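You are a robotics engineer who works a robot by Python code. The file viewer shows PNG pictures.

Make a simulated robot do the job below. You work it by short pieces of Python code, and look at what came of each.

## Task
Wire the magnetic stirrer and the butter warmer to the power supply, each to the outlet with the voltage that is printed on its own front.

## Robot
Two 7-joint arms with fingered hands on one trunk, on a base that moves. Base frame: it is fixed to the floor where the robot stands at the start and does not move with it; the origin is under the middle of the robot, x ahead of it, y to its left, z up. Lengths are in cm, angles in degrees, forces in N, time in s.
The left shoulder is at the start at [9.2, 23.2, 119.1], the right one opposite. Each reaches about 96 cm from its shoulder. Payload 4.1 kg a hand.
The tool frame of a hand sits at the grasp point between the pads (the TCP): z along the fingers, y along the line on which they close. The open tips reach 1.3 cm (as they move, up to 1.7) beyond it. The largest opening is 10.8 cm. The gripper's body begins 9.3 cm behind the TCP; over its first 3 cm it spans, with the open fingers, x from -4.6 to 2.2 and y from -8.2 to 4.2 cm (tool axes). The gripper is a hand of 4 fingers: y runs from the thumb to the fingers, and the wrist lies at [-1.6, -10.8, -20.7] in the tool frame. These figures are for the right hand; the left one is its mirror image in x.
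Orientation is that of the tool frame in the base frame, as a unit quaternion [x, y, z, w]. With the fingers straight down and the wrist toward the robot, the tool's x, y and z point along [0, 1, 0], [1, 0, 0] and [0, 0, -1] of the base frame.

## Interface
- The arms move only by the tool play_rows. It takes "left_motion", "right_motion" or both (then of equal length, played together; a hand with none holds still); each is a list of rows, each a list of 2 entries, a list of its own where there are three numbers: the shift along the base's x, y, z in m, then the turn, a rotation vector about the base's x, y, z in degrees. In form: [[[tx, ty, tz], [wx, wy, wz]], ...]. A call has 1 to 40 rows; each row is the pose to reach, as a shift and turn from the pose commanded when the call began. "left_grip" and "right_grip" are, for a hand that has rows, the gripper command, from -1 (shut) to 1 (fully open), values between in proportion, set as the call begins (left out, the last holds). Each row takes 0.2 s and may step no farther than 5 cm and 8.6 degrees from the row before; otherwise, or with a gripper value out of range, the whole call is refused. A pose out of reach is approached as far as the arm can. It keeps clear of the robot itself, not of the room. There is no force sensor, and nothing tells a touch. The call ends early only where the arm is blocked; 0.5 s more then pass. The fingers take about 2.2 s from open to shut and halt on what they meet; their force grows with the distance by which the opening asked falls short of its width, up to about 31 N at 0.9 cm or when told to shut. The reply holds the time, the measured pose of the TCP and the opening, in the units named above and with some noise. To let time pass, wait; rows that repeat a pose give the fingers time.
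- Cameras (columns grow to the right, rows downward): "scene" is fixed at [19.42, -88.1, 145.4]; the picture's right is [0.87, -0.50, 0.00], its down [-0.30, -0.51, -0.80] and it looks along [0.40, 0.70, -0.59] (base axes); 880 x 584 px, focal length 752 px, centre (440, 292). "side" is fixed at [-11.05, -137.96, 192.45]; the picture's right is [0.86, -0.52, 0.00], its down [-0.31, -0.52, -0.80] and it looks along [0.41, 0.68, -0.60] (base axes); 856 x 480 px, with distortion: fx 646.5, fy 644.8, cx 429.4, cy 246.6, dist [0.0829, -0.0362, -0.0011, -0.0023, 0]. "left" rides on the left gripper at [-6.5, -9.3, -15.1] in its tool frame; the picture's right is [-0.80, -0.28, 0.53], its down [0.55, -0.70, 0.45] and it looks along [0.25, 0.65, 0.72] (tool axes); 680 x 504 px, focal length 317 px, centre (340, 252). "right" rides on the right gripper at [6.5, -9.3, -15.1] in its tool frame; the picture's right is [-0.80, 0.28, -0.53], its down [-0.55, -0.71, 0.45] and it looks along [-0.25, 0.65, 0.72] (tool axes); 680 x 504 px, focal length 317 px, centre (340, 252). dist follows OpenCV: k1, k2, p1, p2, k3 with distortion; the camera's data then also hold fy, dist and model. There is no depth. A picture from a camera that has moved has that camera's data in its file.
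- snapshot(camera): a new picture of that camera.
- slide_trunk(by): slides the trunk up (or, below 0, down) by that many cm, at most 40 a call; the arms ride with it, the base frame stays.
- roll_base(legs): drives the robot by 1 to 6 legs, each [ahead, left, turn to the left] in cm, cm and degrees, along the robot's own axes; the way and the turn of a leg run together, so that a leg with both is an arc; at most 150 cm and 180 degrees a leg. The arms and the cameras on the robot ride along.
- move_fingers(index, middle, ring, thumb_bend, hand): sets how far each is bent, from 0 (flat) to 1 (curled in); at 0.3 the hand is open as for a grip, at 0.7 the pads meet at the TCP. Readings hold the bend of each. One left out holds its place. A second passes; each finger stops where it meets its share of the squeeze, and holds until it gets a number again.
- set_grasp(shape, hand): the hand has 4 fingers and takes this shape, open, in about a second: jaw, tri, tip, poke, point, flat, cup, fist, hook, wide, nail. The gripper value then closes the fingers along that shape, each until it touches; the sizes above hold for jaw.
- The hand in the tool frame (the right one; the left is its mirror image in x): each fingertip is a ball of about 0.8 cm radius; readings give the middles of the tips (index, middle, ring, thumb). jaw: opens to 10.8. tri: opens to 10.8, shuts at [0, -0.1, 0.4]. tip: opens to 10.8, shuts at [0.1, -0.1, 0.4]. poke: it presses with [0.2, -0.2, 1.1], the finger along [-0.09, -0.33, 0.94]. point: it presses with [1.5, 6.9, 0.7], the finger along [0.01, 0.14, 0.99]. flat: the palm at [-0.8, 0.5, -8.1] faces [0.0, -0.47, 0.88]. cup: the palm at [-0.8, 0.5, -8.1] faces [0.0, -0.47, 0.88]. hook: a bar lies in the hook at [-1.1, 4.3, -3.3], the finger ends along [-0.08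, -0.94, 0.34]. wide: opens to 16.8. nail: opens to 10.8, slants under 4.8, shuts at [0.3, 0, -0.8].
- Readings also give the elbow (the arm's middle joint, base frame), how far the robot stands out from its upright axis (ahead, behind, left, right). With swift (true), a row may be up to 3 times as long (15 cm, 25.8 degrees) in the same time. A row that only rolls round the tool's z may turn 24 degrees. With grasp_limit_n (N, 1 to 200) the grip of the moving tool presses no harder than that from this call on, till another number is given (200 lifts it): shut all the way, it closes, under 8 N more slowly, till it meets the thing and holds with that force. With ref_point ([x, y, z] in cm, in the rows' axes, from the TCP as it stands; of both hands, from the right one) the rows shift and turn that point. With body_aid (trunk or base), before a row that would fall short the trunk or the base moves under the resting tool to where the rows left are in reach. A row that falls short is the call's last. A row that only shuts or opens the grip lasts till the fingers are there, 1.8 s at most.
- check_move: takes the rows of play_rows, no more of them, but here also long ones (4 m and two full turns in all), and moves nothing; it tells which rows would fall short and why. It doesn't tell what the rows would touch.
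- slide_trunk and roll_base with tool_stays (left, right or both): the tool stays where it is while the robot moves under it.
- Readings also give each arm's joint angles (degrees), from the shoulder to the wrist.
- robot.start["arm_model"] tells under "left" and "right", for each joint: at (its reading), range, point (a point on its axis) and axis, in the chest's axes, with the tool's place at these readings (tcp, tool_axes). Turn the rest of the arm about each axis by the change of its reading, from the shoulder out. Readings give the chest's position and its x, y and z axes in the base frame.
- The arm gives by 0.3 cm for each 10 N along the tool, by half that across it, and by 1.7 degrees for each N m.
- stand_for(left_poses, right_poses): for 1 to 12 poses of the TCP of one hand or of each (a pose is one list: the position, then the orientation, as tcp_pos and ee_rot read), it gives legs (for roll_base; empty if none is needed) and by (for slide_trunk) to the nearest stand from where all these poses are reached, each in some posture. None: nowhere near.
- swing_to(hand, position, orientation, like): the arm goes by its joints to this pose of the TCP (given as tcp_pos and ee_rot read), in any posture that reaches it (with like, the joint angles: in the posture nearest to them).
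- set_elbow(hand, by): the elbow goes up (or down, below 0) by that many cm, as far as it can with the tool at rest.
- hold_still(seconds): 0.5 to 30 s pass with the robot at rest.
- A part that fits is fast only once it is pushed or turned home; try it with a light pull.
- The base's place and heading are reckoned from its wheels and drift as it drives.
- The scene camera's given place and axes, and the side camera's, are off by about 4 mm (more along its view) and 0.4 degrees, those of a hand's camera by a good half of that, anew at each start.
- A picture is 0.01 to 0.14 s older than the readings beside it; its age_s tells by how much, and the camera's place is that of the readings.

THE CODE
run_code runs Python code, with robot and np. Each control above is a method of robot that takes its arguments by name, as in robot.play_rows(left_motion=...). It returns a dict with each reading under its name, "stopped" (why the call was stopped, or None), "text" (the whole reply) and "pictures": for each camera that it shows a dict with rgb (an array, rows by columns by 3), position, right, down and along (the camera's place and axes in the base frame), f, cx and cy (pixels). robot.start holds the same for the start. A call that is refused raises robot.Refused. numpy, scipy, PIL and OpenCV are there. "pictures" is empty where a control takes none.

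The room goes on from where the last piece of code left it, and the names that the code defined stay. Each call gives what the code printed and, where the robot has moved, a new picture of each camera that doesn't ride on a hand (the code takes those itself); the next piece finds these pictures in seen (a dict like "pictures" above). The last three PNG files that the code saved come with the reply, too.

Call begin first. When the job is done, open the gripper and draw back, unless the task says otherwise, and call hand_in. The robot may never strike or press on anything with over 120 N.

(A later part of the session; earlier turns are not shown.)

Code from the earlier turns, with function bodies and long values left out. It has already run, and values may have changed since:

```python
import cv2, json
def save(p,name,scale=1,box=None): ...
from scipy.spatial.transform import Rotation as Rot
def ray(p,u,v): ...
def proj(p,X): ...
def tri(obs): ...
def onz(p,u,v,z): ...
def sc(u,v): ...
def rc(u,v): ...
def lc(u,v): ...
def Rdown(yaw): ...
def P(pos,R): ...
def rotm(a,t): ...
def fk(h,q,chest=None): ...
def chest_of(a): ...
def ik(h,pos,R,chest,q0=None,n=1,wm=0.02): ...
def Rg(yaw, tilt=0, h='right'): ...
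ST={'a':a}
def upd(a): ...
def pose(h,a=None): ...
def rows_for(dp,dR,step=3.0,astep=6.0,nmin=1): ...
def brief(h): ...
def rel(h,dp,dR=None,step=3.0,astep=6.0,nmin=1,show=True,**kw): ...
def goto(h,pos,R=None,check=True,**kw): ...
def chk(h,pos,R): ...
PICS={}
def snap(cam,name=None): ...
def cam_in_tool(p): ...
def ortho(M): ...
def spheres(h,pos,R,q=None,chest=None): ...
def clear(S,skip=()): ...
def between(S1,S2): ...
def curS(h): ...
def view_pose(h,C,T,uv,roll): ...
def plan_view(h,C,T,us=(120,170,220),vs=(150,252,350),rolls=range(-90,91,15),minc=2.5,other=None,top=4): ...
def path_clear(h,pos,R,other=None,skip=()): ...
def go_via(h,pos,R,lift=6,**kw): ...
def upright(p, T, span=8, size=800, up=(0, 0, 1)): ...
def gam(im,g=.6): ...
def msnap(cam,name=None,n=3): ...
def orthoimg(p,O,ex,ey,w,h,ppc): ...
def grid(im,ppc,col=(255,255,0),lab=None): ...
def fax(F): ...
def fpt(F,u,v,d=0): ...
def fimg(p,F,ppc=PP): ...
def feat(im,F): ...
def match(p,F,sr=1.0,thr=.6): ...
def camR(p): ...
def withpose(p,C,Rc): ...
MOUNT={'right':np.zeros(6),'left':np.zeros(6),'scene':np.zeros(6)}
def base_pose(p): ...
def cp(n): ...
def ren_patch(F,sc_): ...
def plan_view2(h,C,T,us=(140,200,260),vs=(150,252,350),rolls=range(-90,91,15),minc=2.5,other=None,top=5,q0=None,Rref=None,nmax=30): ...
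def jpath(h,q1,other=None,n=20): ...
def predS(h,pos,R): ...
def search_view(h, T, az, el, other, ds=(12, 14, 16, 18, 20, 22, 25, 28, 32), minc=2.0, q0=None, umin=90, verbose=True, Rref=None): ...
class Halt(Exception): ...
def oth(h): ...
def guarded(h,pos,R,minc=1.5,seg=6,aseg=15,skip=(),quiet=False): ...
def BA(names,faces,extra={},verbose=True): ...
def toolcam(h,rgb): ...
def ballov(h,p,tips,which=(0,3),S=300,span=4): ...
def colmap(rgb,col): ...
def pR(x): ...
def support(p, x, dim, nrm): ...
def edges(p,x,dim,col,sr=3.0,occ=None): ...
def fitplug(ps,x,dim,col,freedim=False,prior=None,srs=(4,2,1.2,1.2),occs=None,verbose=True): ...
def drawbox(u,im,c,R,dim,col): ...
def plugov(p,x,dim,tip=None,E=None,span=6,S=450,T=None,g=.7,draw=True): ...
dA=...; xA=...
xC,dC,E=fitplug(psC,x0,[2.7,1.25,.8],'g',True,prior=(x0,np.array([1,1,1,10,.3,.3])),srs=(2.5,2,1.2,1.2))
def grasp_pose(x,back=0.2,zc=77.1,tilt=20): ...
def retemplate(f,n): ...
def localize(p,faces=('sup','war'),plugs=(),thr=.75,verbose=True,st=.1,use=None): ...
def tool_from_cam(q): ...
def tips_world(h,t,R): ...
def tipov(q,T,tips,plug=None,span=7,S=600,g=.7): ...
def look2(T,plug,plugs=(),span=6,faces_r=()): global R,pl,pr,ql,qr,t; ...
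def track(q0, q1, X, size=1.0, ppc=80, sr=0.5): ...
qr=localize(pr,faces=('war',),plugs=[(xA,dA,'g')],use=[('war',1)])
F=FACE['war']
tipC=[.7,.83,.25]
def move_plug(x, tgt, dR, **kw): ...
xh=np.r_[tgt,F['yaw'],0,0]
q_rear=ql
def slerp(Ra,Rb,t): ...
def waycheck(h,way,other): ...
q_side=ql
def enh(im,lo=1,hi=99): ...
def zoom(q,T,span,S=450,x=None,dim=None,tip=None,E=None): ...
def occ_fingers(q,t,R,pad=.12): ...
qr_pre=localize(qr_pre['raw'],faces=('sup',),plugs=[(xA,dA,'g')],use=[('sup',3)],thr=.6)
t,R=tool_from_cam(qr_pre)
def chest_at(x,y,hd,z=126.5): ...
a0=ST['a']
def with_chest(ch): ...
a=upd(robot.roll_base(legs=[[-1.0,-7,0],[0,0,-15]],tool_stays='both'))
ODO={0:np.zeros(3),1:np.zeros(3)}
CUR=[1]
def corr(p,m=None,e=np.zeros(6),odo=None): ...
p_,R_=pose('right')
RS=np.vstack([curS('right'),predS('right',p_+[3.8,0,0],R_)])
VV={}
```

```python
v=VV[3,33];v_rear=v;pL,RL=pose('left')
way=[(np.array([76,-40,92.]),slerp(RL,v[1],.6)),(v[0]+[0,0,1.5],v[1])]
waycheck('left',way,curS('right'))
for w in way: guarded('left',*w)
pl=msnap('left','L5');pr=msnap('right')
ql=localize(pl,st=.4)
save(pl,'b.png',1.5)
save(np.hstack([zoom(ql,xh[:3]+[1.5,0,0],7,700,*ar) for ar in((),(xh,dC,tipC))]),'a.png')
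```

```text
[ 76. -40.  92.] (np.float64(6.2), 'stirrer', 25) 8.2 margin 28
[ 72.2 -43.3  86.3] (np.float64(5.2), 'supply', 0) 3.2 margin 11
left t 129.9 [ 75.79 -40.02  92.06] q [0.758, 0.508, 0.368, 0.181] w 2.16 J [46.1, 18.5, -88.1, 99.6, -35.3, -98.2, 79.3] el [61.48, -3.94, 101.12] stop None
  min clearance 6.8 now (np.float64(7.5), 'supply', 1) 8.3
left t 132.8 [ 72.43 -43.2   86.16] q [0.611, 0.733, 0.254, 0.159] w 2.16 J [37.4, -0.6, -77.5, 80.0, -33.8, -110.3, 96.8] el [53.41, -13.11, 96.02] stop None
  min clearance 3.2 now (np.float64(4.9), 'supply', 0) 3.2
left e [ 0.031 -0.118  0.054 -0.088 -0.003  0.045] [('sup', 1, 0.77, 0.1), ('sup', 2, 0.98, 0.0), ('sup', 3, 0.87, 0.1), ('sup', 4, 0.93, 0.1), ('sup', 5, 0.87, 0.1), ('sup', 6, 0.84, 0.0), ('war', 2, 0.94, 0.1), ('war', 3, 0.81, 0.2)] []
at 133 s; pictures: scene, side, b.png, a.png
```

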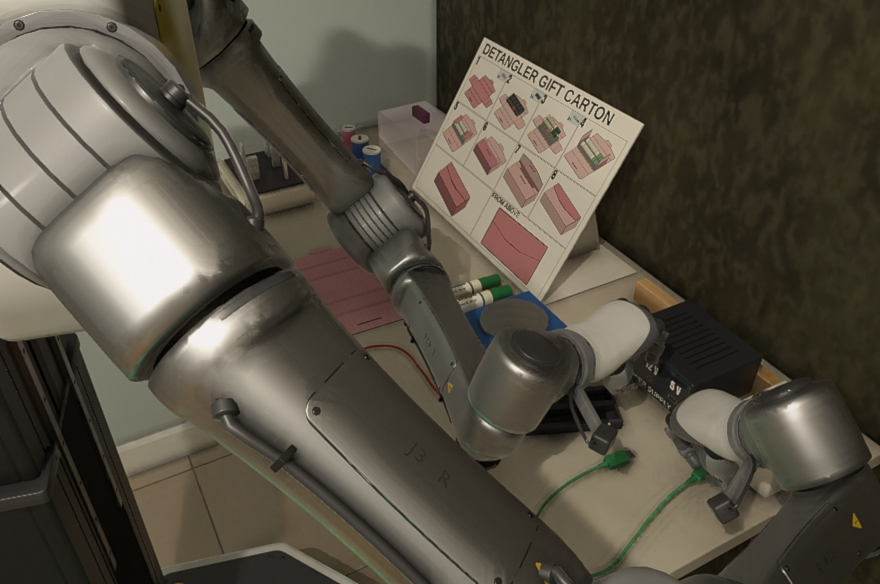

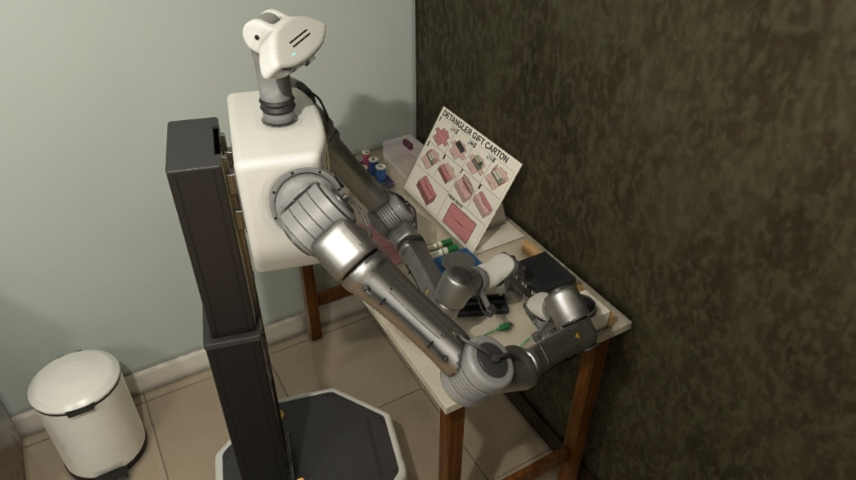

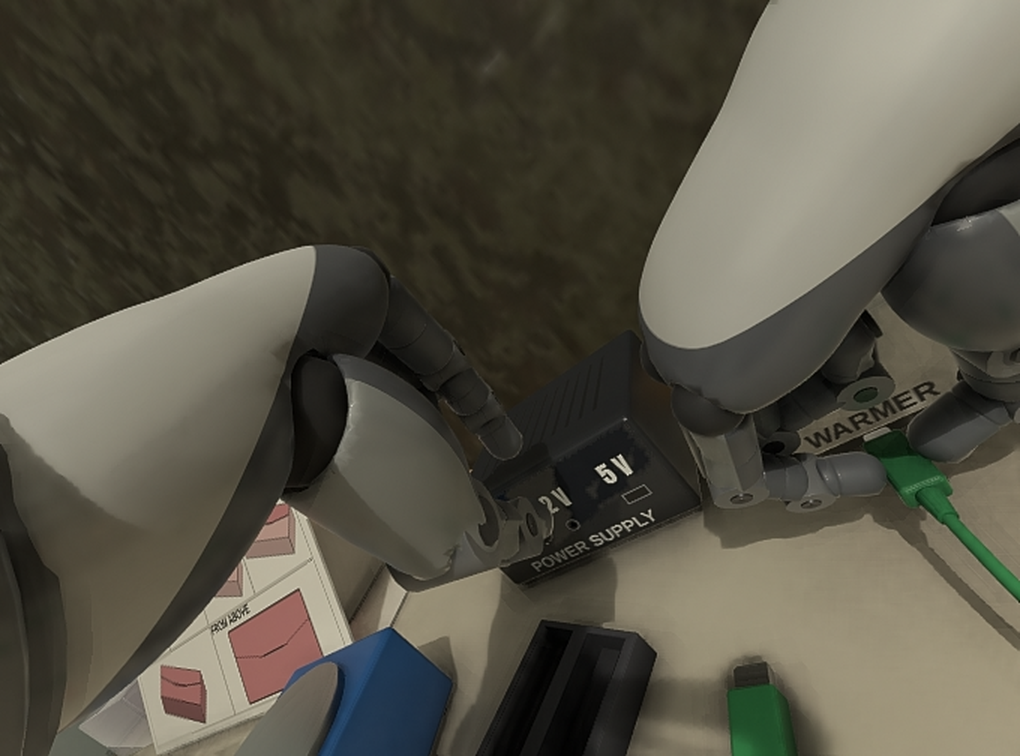

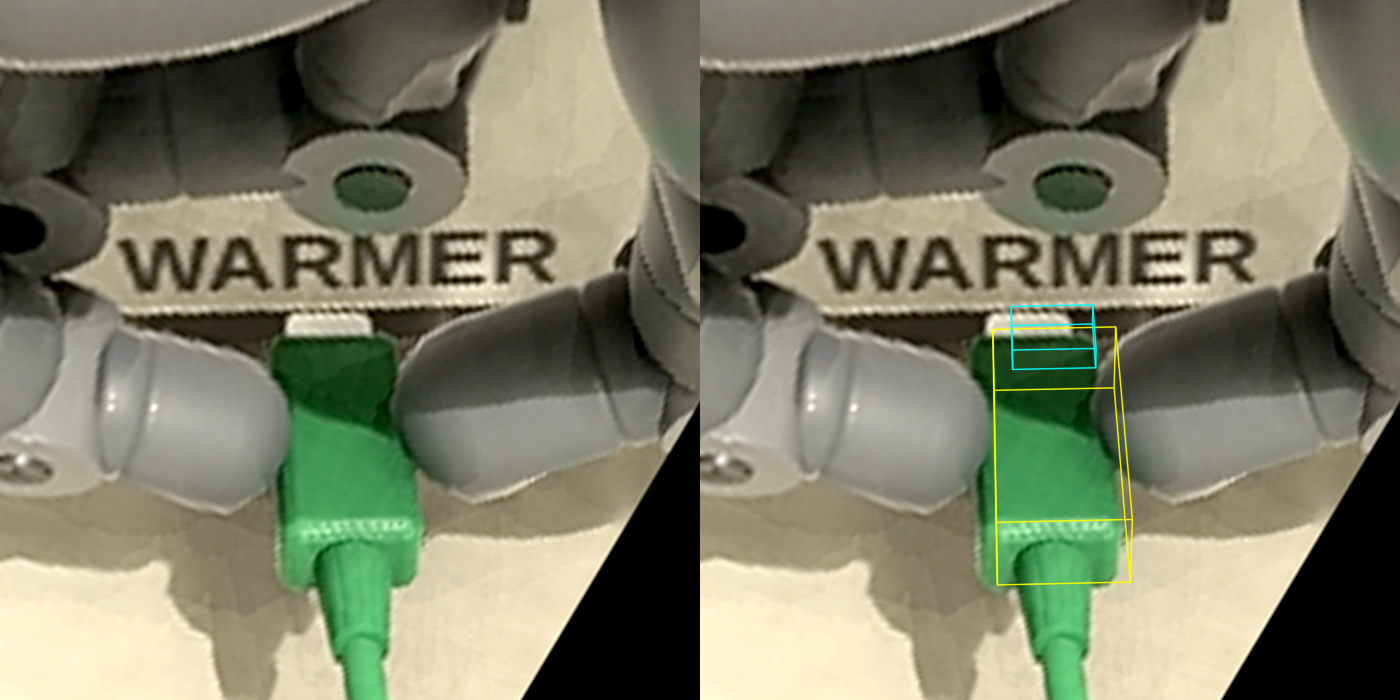

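```python
def both(x0,dim,col,sig,faces_r=('sup',),use_r=[('sup',3)],plugs_r=(),verbose=True,faces_l=('sup','war'),use_l=None):
    global pl,pr,ql,qr,t,R
    pl=msnap('left');pr=msnap('right')
    ql=localize(pl,faces=faces_l,st=.15,verbose=verbose,use=use_l);qr=localize(pr,faces=faces_r,plugs=plugs_r,use=use_r,thr=.6,st=.12,verbose=verbose)
    t,R=tool_from_cam(qr)
    x,_,E=fitplug([ql,qr],x0,dim,col,prior=(x0,np.array(sig)),srs=(3,2,1.2,1.2),occs=[occ_fingers(q,t,R,.05) for q in(ql,qr)])
    return x,E
def report(x,dim,tip,F,u=0):
    n,ex,ey=fax(F);tp=x[:3]+pR(x)[:,0]*(dim[0]/2+tip[0]);d=tp-fpt(F,u,0)
    print('tip: depth %.2f  right %.2f  down %.2f | yaw %.1f pitch %.1f roll %.1f | tcp'%(d@n,d@ex,d@ey,x[3]-F['yaw'],x[4],x[5]),t,'w',ST['a']['right_width'])
    return tp
x0=np.array([73.38,-54.15,78.88,.8,-.3,-1])
xf,E=both(x0,dC,'g',[.1,.3,.1,3,1.5,3],plugs_r=[(xA,dA,'g')])
tp=report(xf,dC,tipC,F)
save(np.hstack([zoom(q,xf[:3]+[.5,0,0],5,600,xf,dC,tipC,e) for q,e in zip((ql,qr),E)]),'a.png')
```

```text
left e [ 0.029 -0.113  0.052 -0.094 -0.008  0.037] [('sup', 1, 0.77, 0.1), ('sup', 2, 0.98, 0.0), ('sup', 3, 0.87, 0.1), ('sup', 4, 0.93, 0.1), ('sup', 5, 0.87, 0.1), ('sup', 6, 0.84, 0.0), ('war', 2, 0.94, 0.1), ('war', 3, 0.81, 0.2)] []
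right e [-0.025  0.036 -0.068 -0.007  0.004  0.004] [] [103]
x [ 73.372 -54.157  78.873   1.123  -0.998   4.475] dim [2.73  1.209 0.787] n [78, 37] rms 0.15 sd [0.02 0.01 0.02 0.53 0.66 1.52]
tip: depth -3.06  right -0.21  down -0.01 | yaw 2.4 pitch -1.0 roll 4.5 | tcp [ 73.704 -54.283  78.769] w 0.92
at 133 s; pictures: a.png
```

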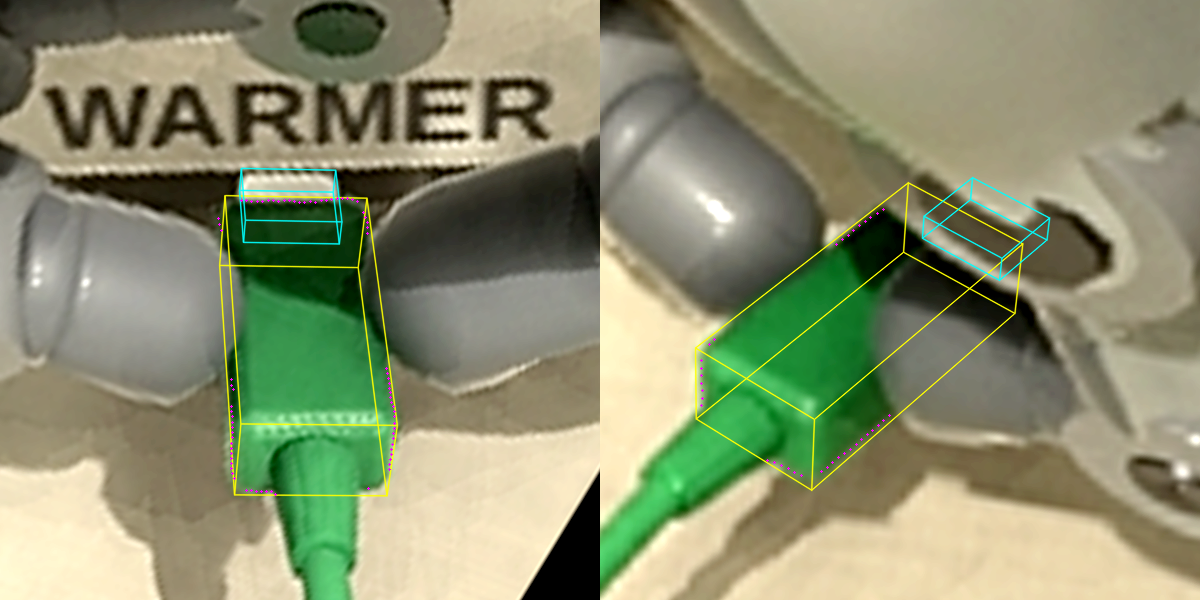

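```python
def aim(x,dim,tip,F,u,depth,dz=0,dy=0,turn=(1,0,0),**kw):
    tp=x[:3]+pR(x)[:,0]*(dim[0]/2+tip[0]);tg=fpt(F,u+dy,dz,depth)
    xn=x.copy();xn[3]+=turn[0]*(F['yaw']-x[3]);xn[4]-=turn[1]*x[4];xn[5]-=turn[2]*x[5]
    dR=Rot.from_matrix(pR(xn)@pR(x).T)
    move_plug(tp,tg,dR,**kw)
    xn[:3]=tg-pR(xn)[:,0]*(dim[0]/2+tip[0]);return xn
xf[5]=-.5
xh=aim(xf,dC,tipC,F,0,-.4,step=.7)
xf,E=both(xh,dC,'g',[.08,.2,.08,2,1,.7],plugs_r=[(xA,dA,'g')])
tp=report(xf,dC,tipC,F)
def slotov(im,q,T,span,F,u=0,wh=(.95,.37),rnd=False):
    U=upright(q,T,span,im.shape[0])
    if rnd: pts=[fpt(F,u+wh[0]/2*np.cos(a_),wh[0]/2*np.sin(a_)) for a_ in np.linspace(0,6.283,24)]
    else: pts=[fpt(F,u+i*wh[0]/2,j*wh[1]/2) for i,j in((-1,-1),(1,-1),(1,1),(-1,1))]
    cv2.polylines(im,[(proj(U,np.array(pts))*16).astype(np.int32)],True,(255,60,60),1,cv2.LINE_AA,4);return im
T=F['O']-[1.2,0,0]
save(np.hstack([zoom(ql,T,5.5,650),slotov(zoom(ql,T,5.5,650,xf,dC,tipC,E[0]),ql,T,5.5,F)]),'a.png')
```

```text
right t 134.1 [ 76.33 -54.48  78.78] q [0.031, 0.985, -0.003, 0.172] w 0.92 J [38.6, 42.1, -51.2, 68.9, -80.6, 51.6, 80.5] el [38.79, -74.25, 105.19] stop None
left e [ 0.035 -0.107  0.038 -0.046  0.004  0.003] [('sup', 2, 0.98, 0.1), ('sup', 3, 0.88, 0.1), ('sup', 4, 0.94, 0.0), ('sup', 5, 0.86, 0.1), ('sup', 6, 0.86, 0.0)] []
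right e [ 0.013  0.01  -0.038 -0.012  0.011 -0.042] [('sup', 3, 0.74, 0.4)] [114]
x [ 75.971 -54.317  78.964  -0.752  -0.97    3.801] dim [2.73  1.209 0.787] n [59, 36] rms 0.1 sd [0.03 0.01 0.02 0.6  0.69 1.72]
tip: depth -0.46  right -0.04  down -0.10 | yaw 0.5 pitch -1.0 roll 3.8 | tcp [ 76.361 -54.402  78.782] w 0.92
at 134 s; pictures: scene, side, a.png
```

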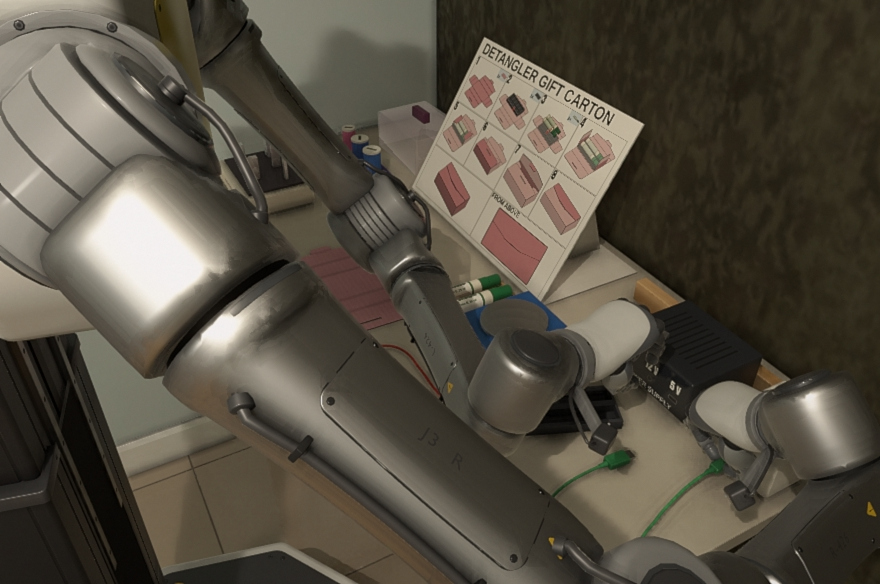

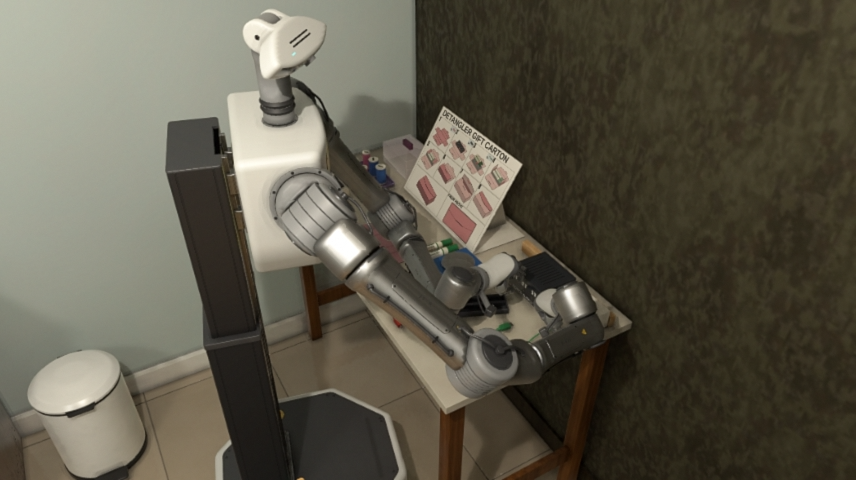

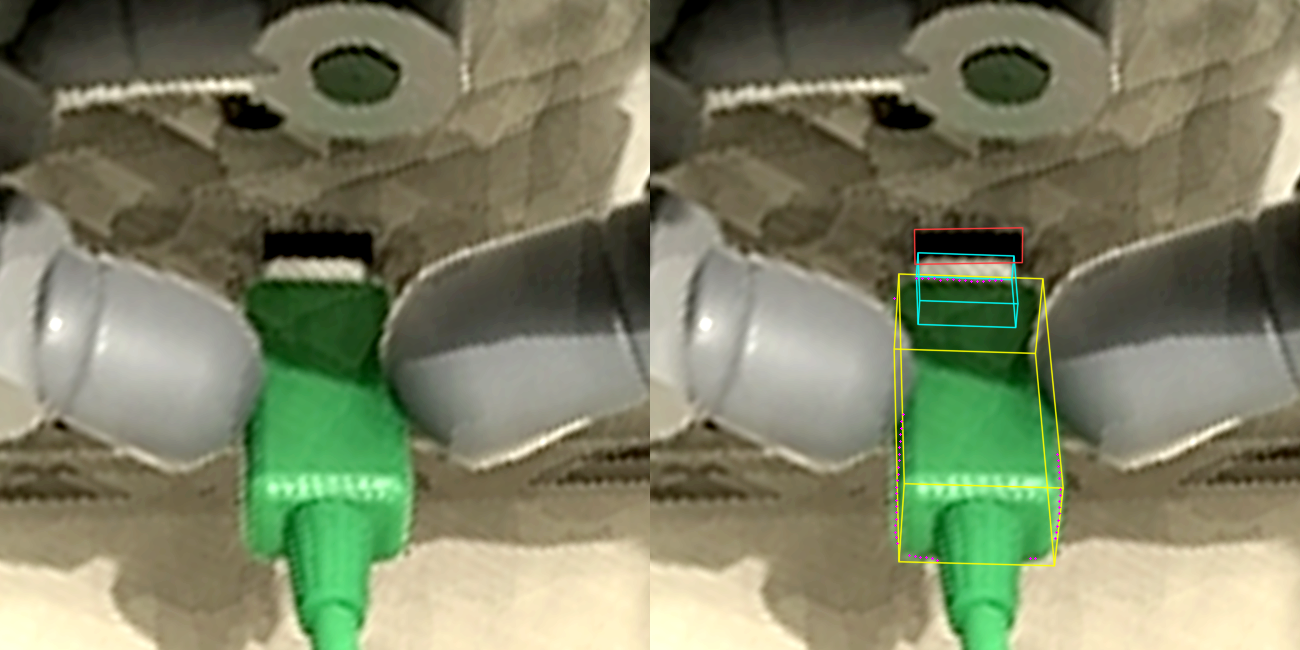

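```python
q_rear=ql;qr_pre=qr
p_,R_=pose('right');RS=np.vstack([curS('right'),predS('right',p_+[1.2,0,0],R_)]);VV={}
for az,el in [(68,14),(72,17),(75,20)]:
    VV[az,el]=search_view('left',F['O']-[1.2,0,0],az,el,RS,ds=(18,20,23,26),umin=120)
```

```text
az 68 el 14 none
az 72 el 17 d 20 (560, 90) 0 ang 84 pos [ 87.  -46.2  88.3] clear 2.0 ('stirrer', 25) 2.6 margin 48 [ 44.  25. -72.  71. -78. -29.  86.] el [ 62.   1. 102.]
az 75 el 20 d 20 (560, 90) 0 ang 87 pos [ 87.5 -47.2  88.6] clear 2.8 ('stirrer', 18) 2.8 margin 48 [ 45.  25. -71.  70. -78. -24.  85.] el [ 63.   0. 103.]
at 134 s; pictures: none, as the robot has not moved
```

```python
v=VV[75,20];v_side=v;pL,RL=pose('left')
way=[(np.array([76,-39,92.]),slerp(RL,v[1],.4)),(np.array([86,-42,92.]),slerp(RL,v[1],.9)),(v[0]+[0,0,.3],v[1])]
waycheck('left',way,curS('right'))
for w in way: guarded('left',*w)
pl=msnap('left',n=4)
ql=localize(pl,st=.15)
T=F['O']+[-.8,0,.8]
save(pl,'b.png',1.5)
save(np.hstack([zoom(ql,T,6,700),slotov(zoom(ql,T,6,700,xf*[1,1,1,1,1,0],dC,tipC),ql,T,6,F)]),'a.png')
```

```text
[ 76. -39.  92.] (np.float64(5.4), 'supply', 0) 4.6 margin 14
[ 86. -42.  92.] (np.float64(4.1), 'stirrer', 25) 8.1 margin 34
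[ 87.5 -47.2  88.9] (np.float64(2.9), 'stirrer', 18) 3.6 margin 43
left t 137.4 [ 75.95 -38.98  92.09] q [0.758, 0.496, 0.372, 0.202] w 2.16 J [45.7, 20.9, -89.5, 101.0, -37.9, -96.5, 81.1] el [62.24, -2.04, 101.47] stop None
  min clearance 5.6 now (np.float64(7.4), 'supply', 1) 8.9
left t 141.2 [ 85.93 -42.06  91.86] q [0.84, 0.143, 0.469, 0.233] w 2.16 J [62.4, 34.7, -102.2, 87.3, -51.9, -53.3, 89.4] el [68.97, 2.66, 113.16] stop None
  min clearance 4.1 now (np.float64(4.1), 'stirrer', 18) 8.1
left t 142.9 [ 87.53 -47.26  88.93] q [0.844, 0.069, 0.477, 0.237] w 2.16 J [64.9, 27.7, -104.3, 73.2, -60.0, -44.4, 97.9] el [69.06, -2.34, 112.87] stop None
  min clearance 3.0 now (np.float64(3.0), 'stirrer', 18) 3.9
left e [ 0.103  0.021  0.065 -0.042 -0.005  0.016] [('sup', 2, 0.99, 0.0), ('war', 1, 0.81, 0.1), ('war', 2, 0.86, 0.4)] []
at 143 s; pictures: scene, side, b.png, a.png
```

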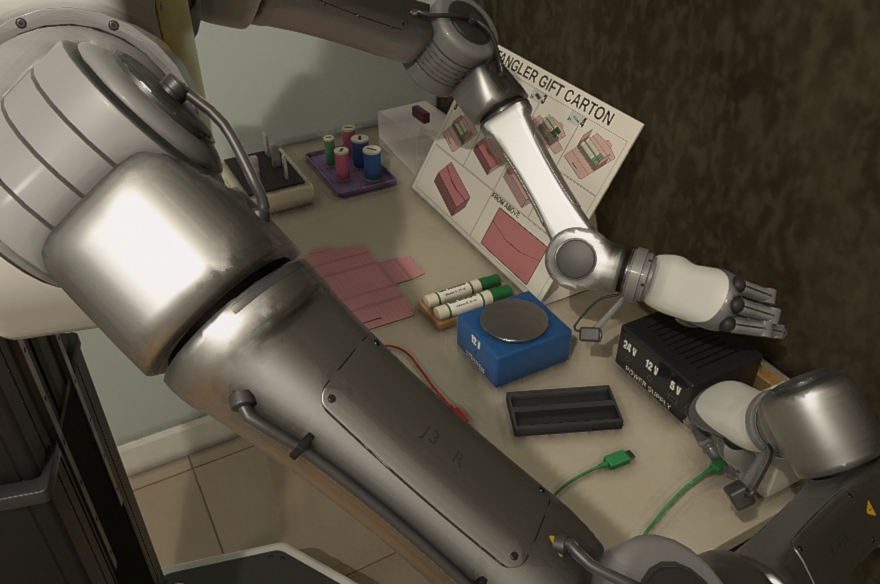

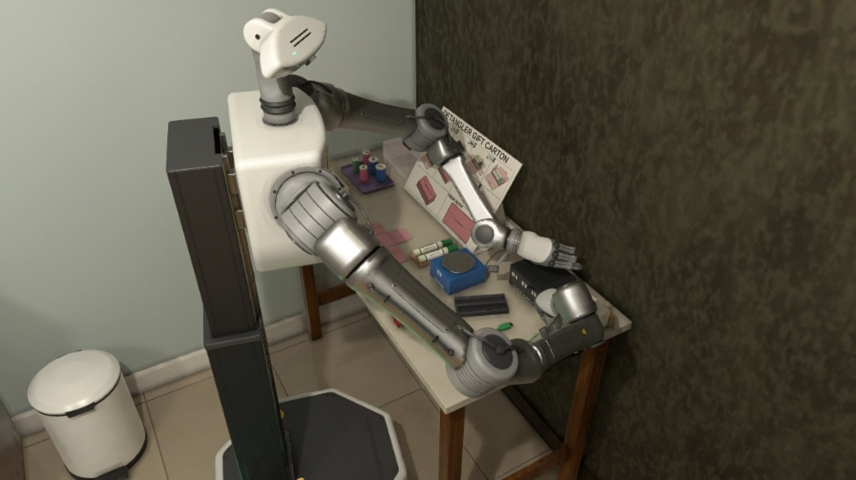

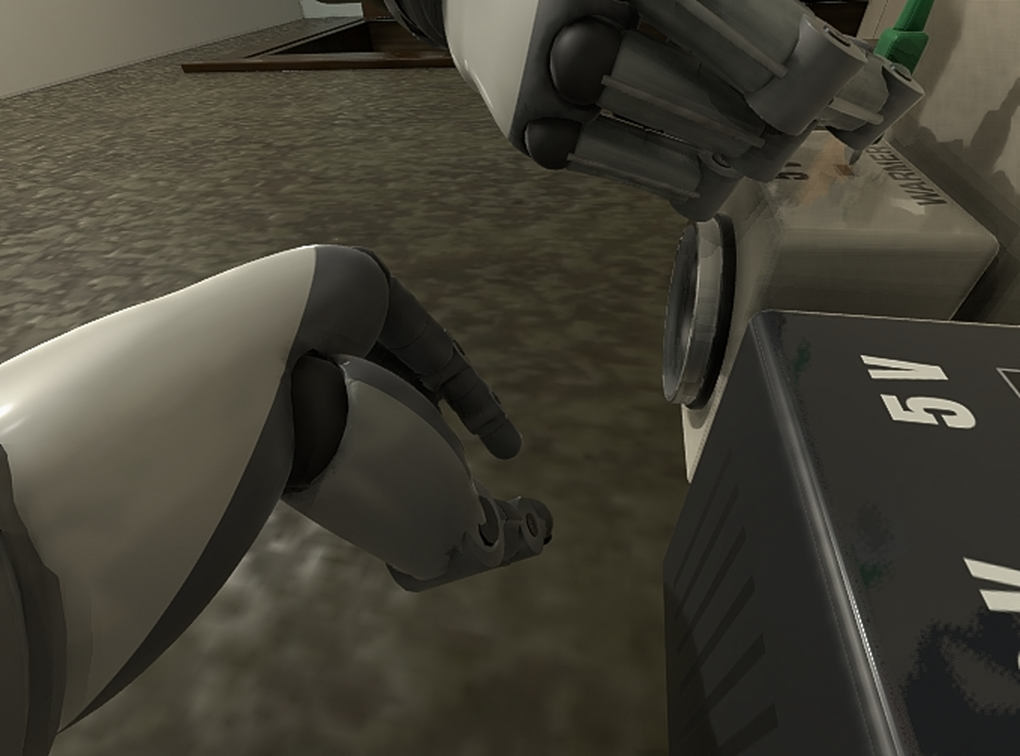

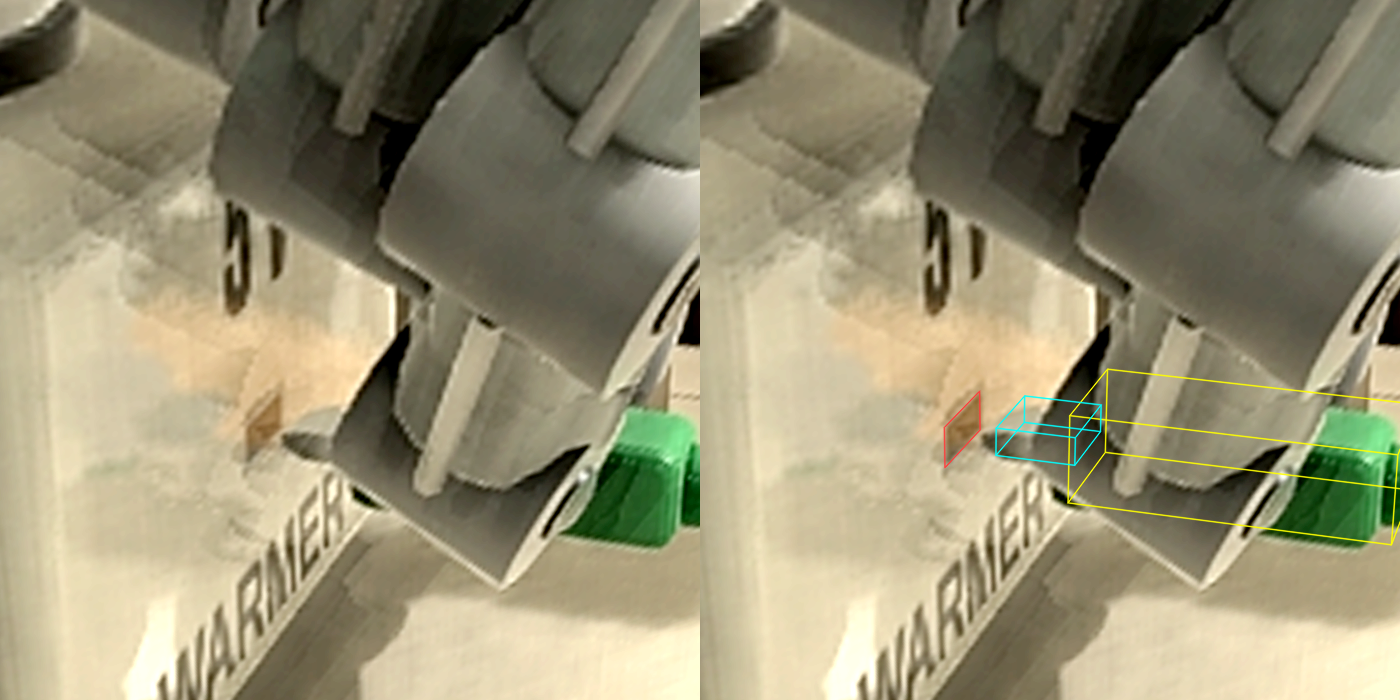

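```python
n_,ex_,ey_=fax(F)
def sidelook(T,span=5,S=460):
    global pl,ql
    q_old=ql;pl=msnap('left');ql=dict(q_old);ql['rgb']=pl['rgb'];return zoom(ql,T,span,S)
T=F['O']+[-1.5,0,.3]
P_rear=xf[:3]+[-1.0,.6,0];P_hub=xf[:3]+[0,3.3,1.2]
ims=[zoom(ql,T,5,460)]
for d in ([.2,.03,.05],[.3,0,0],[.25,0,0]):
    q0=ql
    rel('right',d[0]*n_+d[1]*ex_+d[2]*ey_,step=.1)
    ims.append(sidelook(T));print('plug',track(q0,ql,P_rear,.9),'hub',track(q0,ql,P_hub,1.5))
    P_rear=P_rear+d[0]*n_;P_hub=P_hub+d[0]*n_
save(np.vstack([np.hstack(ims[:2]),np.hstack(ims[2:])]),'a.png')
```

```text
right t 143.7 [ 76.5  -54.58  78.57] q [0.031, 0.985, -0.003, 0.173] w 0.92 J [38.7, 41.8, -51.2, 68.4, -80.4, 51.6, 80.0] el [38.67, -74.2, 105.51] stop None
plug (np.float64(-0.162), np.float64(0.025), 0.98) hub (np.float64(-0.15), np.float64(0.012), 0.93)
right t 144.6 [ 76.67 -54.59  78.5 ] q [0.03, 0.985, -0.004, 0.173] w 0.92 J [38.9, 41.6, -51.2, 67.8, -80.3, 51.8, 79.7] el [39.01, -74.06, 105.71] stop None
plug (np.float64(-0.175), np.float64(0.025), 0.89) hub (np.float64(-0.175), np.float64(0.012), 0.9)
right t 145.6 [ 77.04 -54.57  78.69] q [0.031, 0.985, -0.004, 0.173] w 0.85 J [39.1, 41.3, -51.2, 67.2, -80.2, 51.9, 79.5] el [39.25, -73.76, 105.54] stop None
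plug (np.float64(-0.338), np.float64(0.15), 0.7) hub (np.float64(-0.25), np.float64(-0.075), 0.87)
at 146 s; pictures: scene, side, a.png
```

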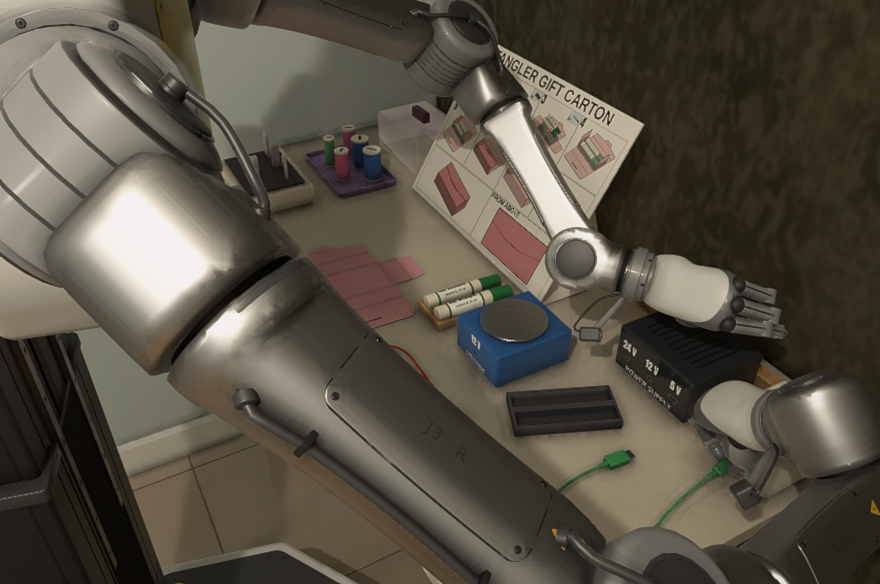

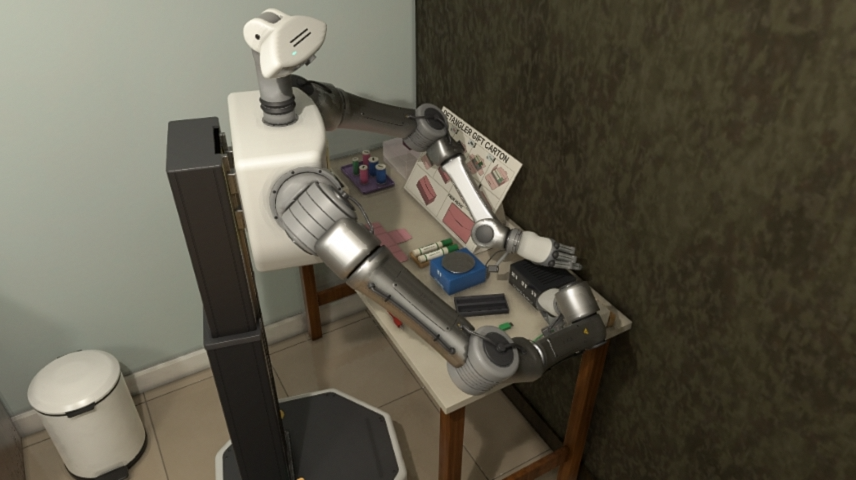

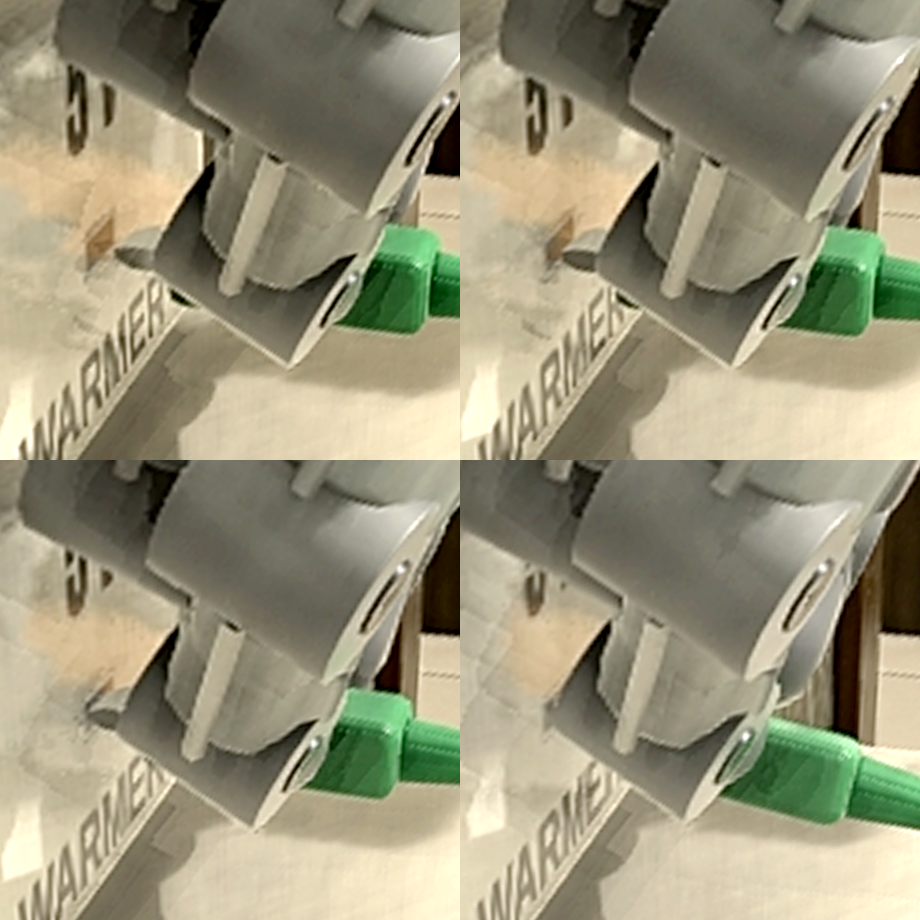

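```python
pr=msnap('right');qr=localize(pr,faces=(),plugs=[(xA,dA,'g')]);t,R=tool_from_cam(qr);print(t,ST['a']['right_fingertips'])
save(np.hstack([zoom(qr_pre,xf[:3],6,600),zoom(qr,xf[:3]+[.7,0,0],6,600)]),'a.png')
save(np.hstack([grid(gam(orthoimg(cp(n),[66,-38,78.2],[0,-1,0],[-1,0,0],13,18,35)),35,lab=n) for n in['R1','R6','L1']]),'b.png')
```

```text
right e [-0.049  0.003 -0.042 -0.008  0.007  0.007] [] [117]
[ 77.04  -54.489  78.626] [[0.33, 1.31, -0.84], [-0.91, -0.48, -5.75], [-2.77, -0.63, -6.59], [0.2, -1.16, -0.91]]
at 146 s; pictures: a.png, b.png
```

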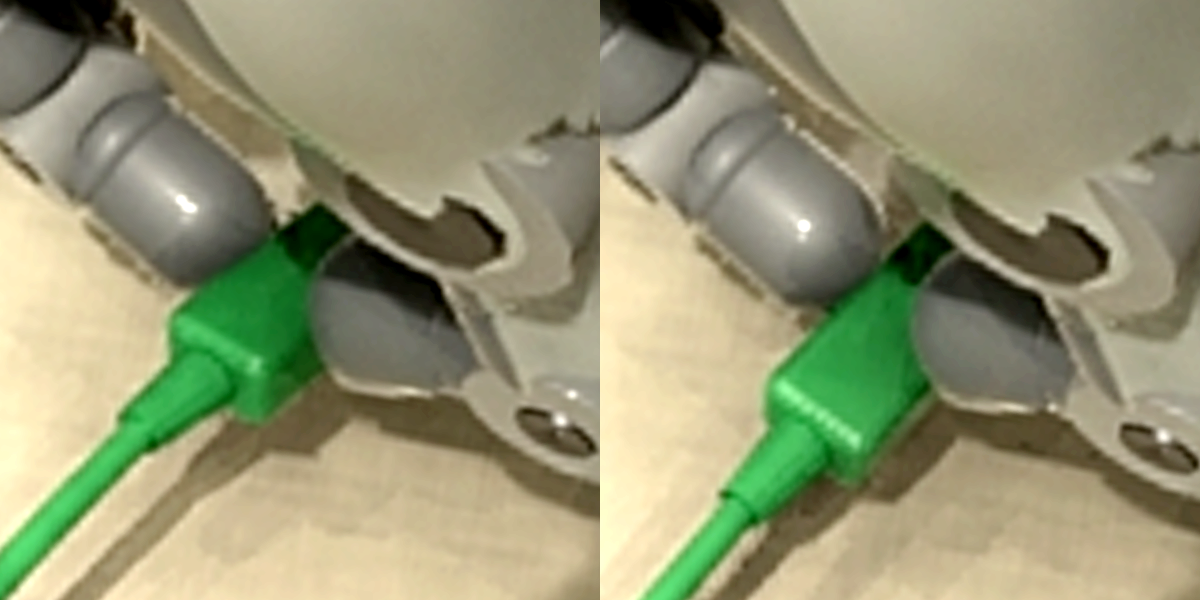

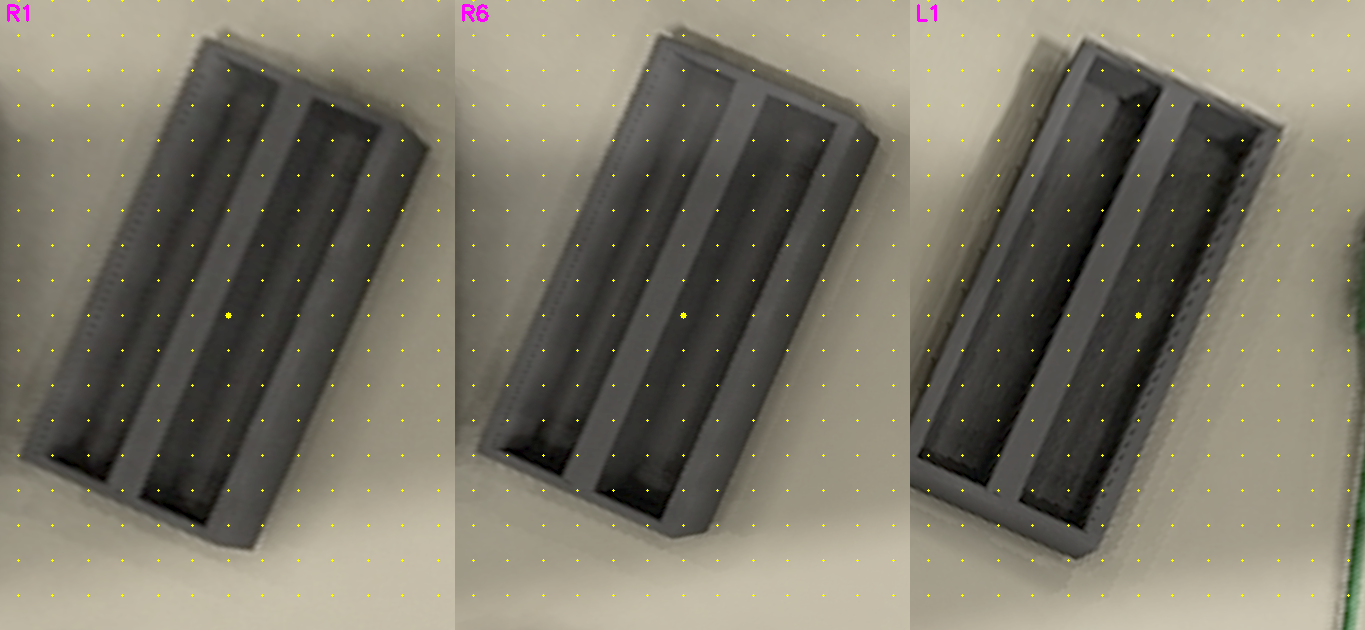

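```python
rel('right',[-1.0,0,0],step=.2)
print(ST['a']['right_fingertips'])
save(sidelook(T,6,600),'a.png')
```

```text
right t 146.9 [ 76.03 -54.59  78.67] q [0.03, 0.985, -0.004, 0.173] w 0.84 J [38.2, 42.4, -51.3, 69.5, -80.7, 51.3, 80.5] el [38.39, -74.38, 105.39] stop None
[[0.33, 1.31, -0.84], [-0.91, -0.48, -5.75], [-2.77, -0.63, -6.59], [0.2, -1.16, -0.91]]
at 147 s; pictures: scene, side, a.png
```

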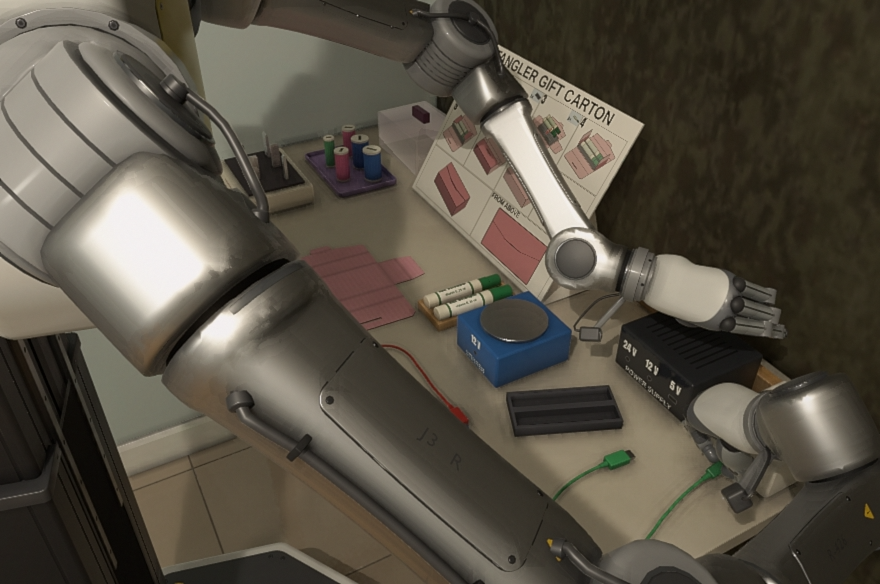

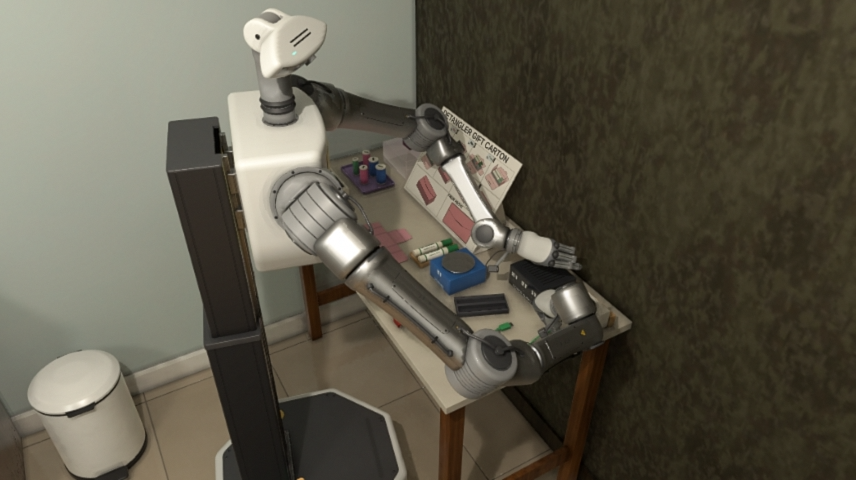

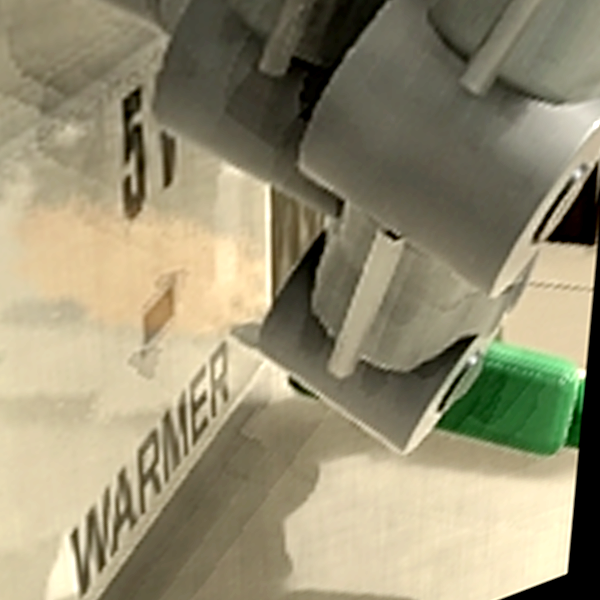

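```python
p_,R_=pose('right')
rel('right',[-2.5,0,-.3],step=.6)
rel('right',[-5,-1.2,-1.3],step=.8)
p_,R_=pose('right');print(p_)
rel('right',[0,0,76.55-p_[2]],step=.2)
pr=msnap('right');a1=pr['rgb']
rel('right',[0,0,0],nmin=2,grip=-.5);upd(robot.hold_still(seconds=.7))
rel('right',[0,0,5],step=1)
pr=msnap('right')
save(np.hstack([a1,pr['rgb']]),'a.png')
```

```text
right t 148.3 [ 73.53 -54.61  78.26] q [0.03, 0.985, -0.004, 0.173] w 0.84 J [35.6, 45.0, -51.4, 74.5, -81.5, 49.8, 82.2] el [36.12, -75.79, 105.47] stop None
right t 150.1 [ 68.63 -55.65  77.03] q [0.03, 0.985, -0.004, 0.173] w 0.84 J [29.8, 49.6, -51.0, 81.7, -81.9, 47.1, 82.1] el [32.11, -77.52, 105.67] stop None
[ 68.63 -55.65  77.03]
right t 151.2 [ 68.56 -55.61  76.77] q [0.031, 0.985, -0.003, 0.173] w 0.94 J [29.6, 49.2, -51.0, 80.9, -81.7, 47.0, 81.4] el [31.95, -77.3, 104.99] stop None
right t 152.6 [ 68.58 -55.61  76.52] q [0.03, 0.985, -0.004, 0.173] w 2.77 J [29.6, 49.1, -51.0, 80.8, -81.8, 47.0, 81.3] el [31.95, -77.3, 104.99] stop None
right t 154.8 [ 68.45 -55.71  81.54] q [0.03, 0.985, -0.004, 0.173] w 2.74 J [32.0, 53.3, -50.4, 87.2, -82.1, 48.7, 87.7] el [31.88, -79.09, 107.91] stop None
at 155 s; pictures: scene, side, a.png
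```

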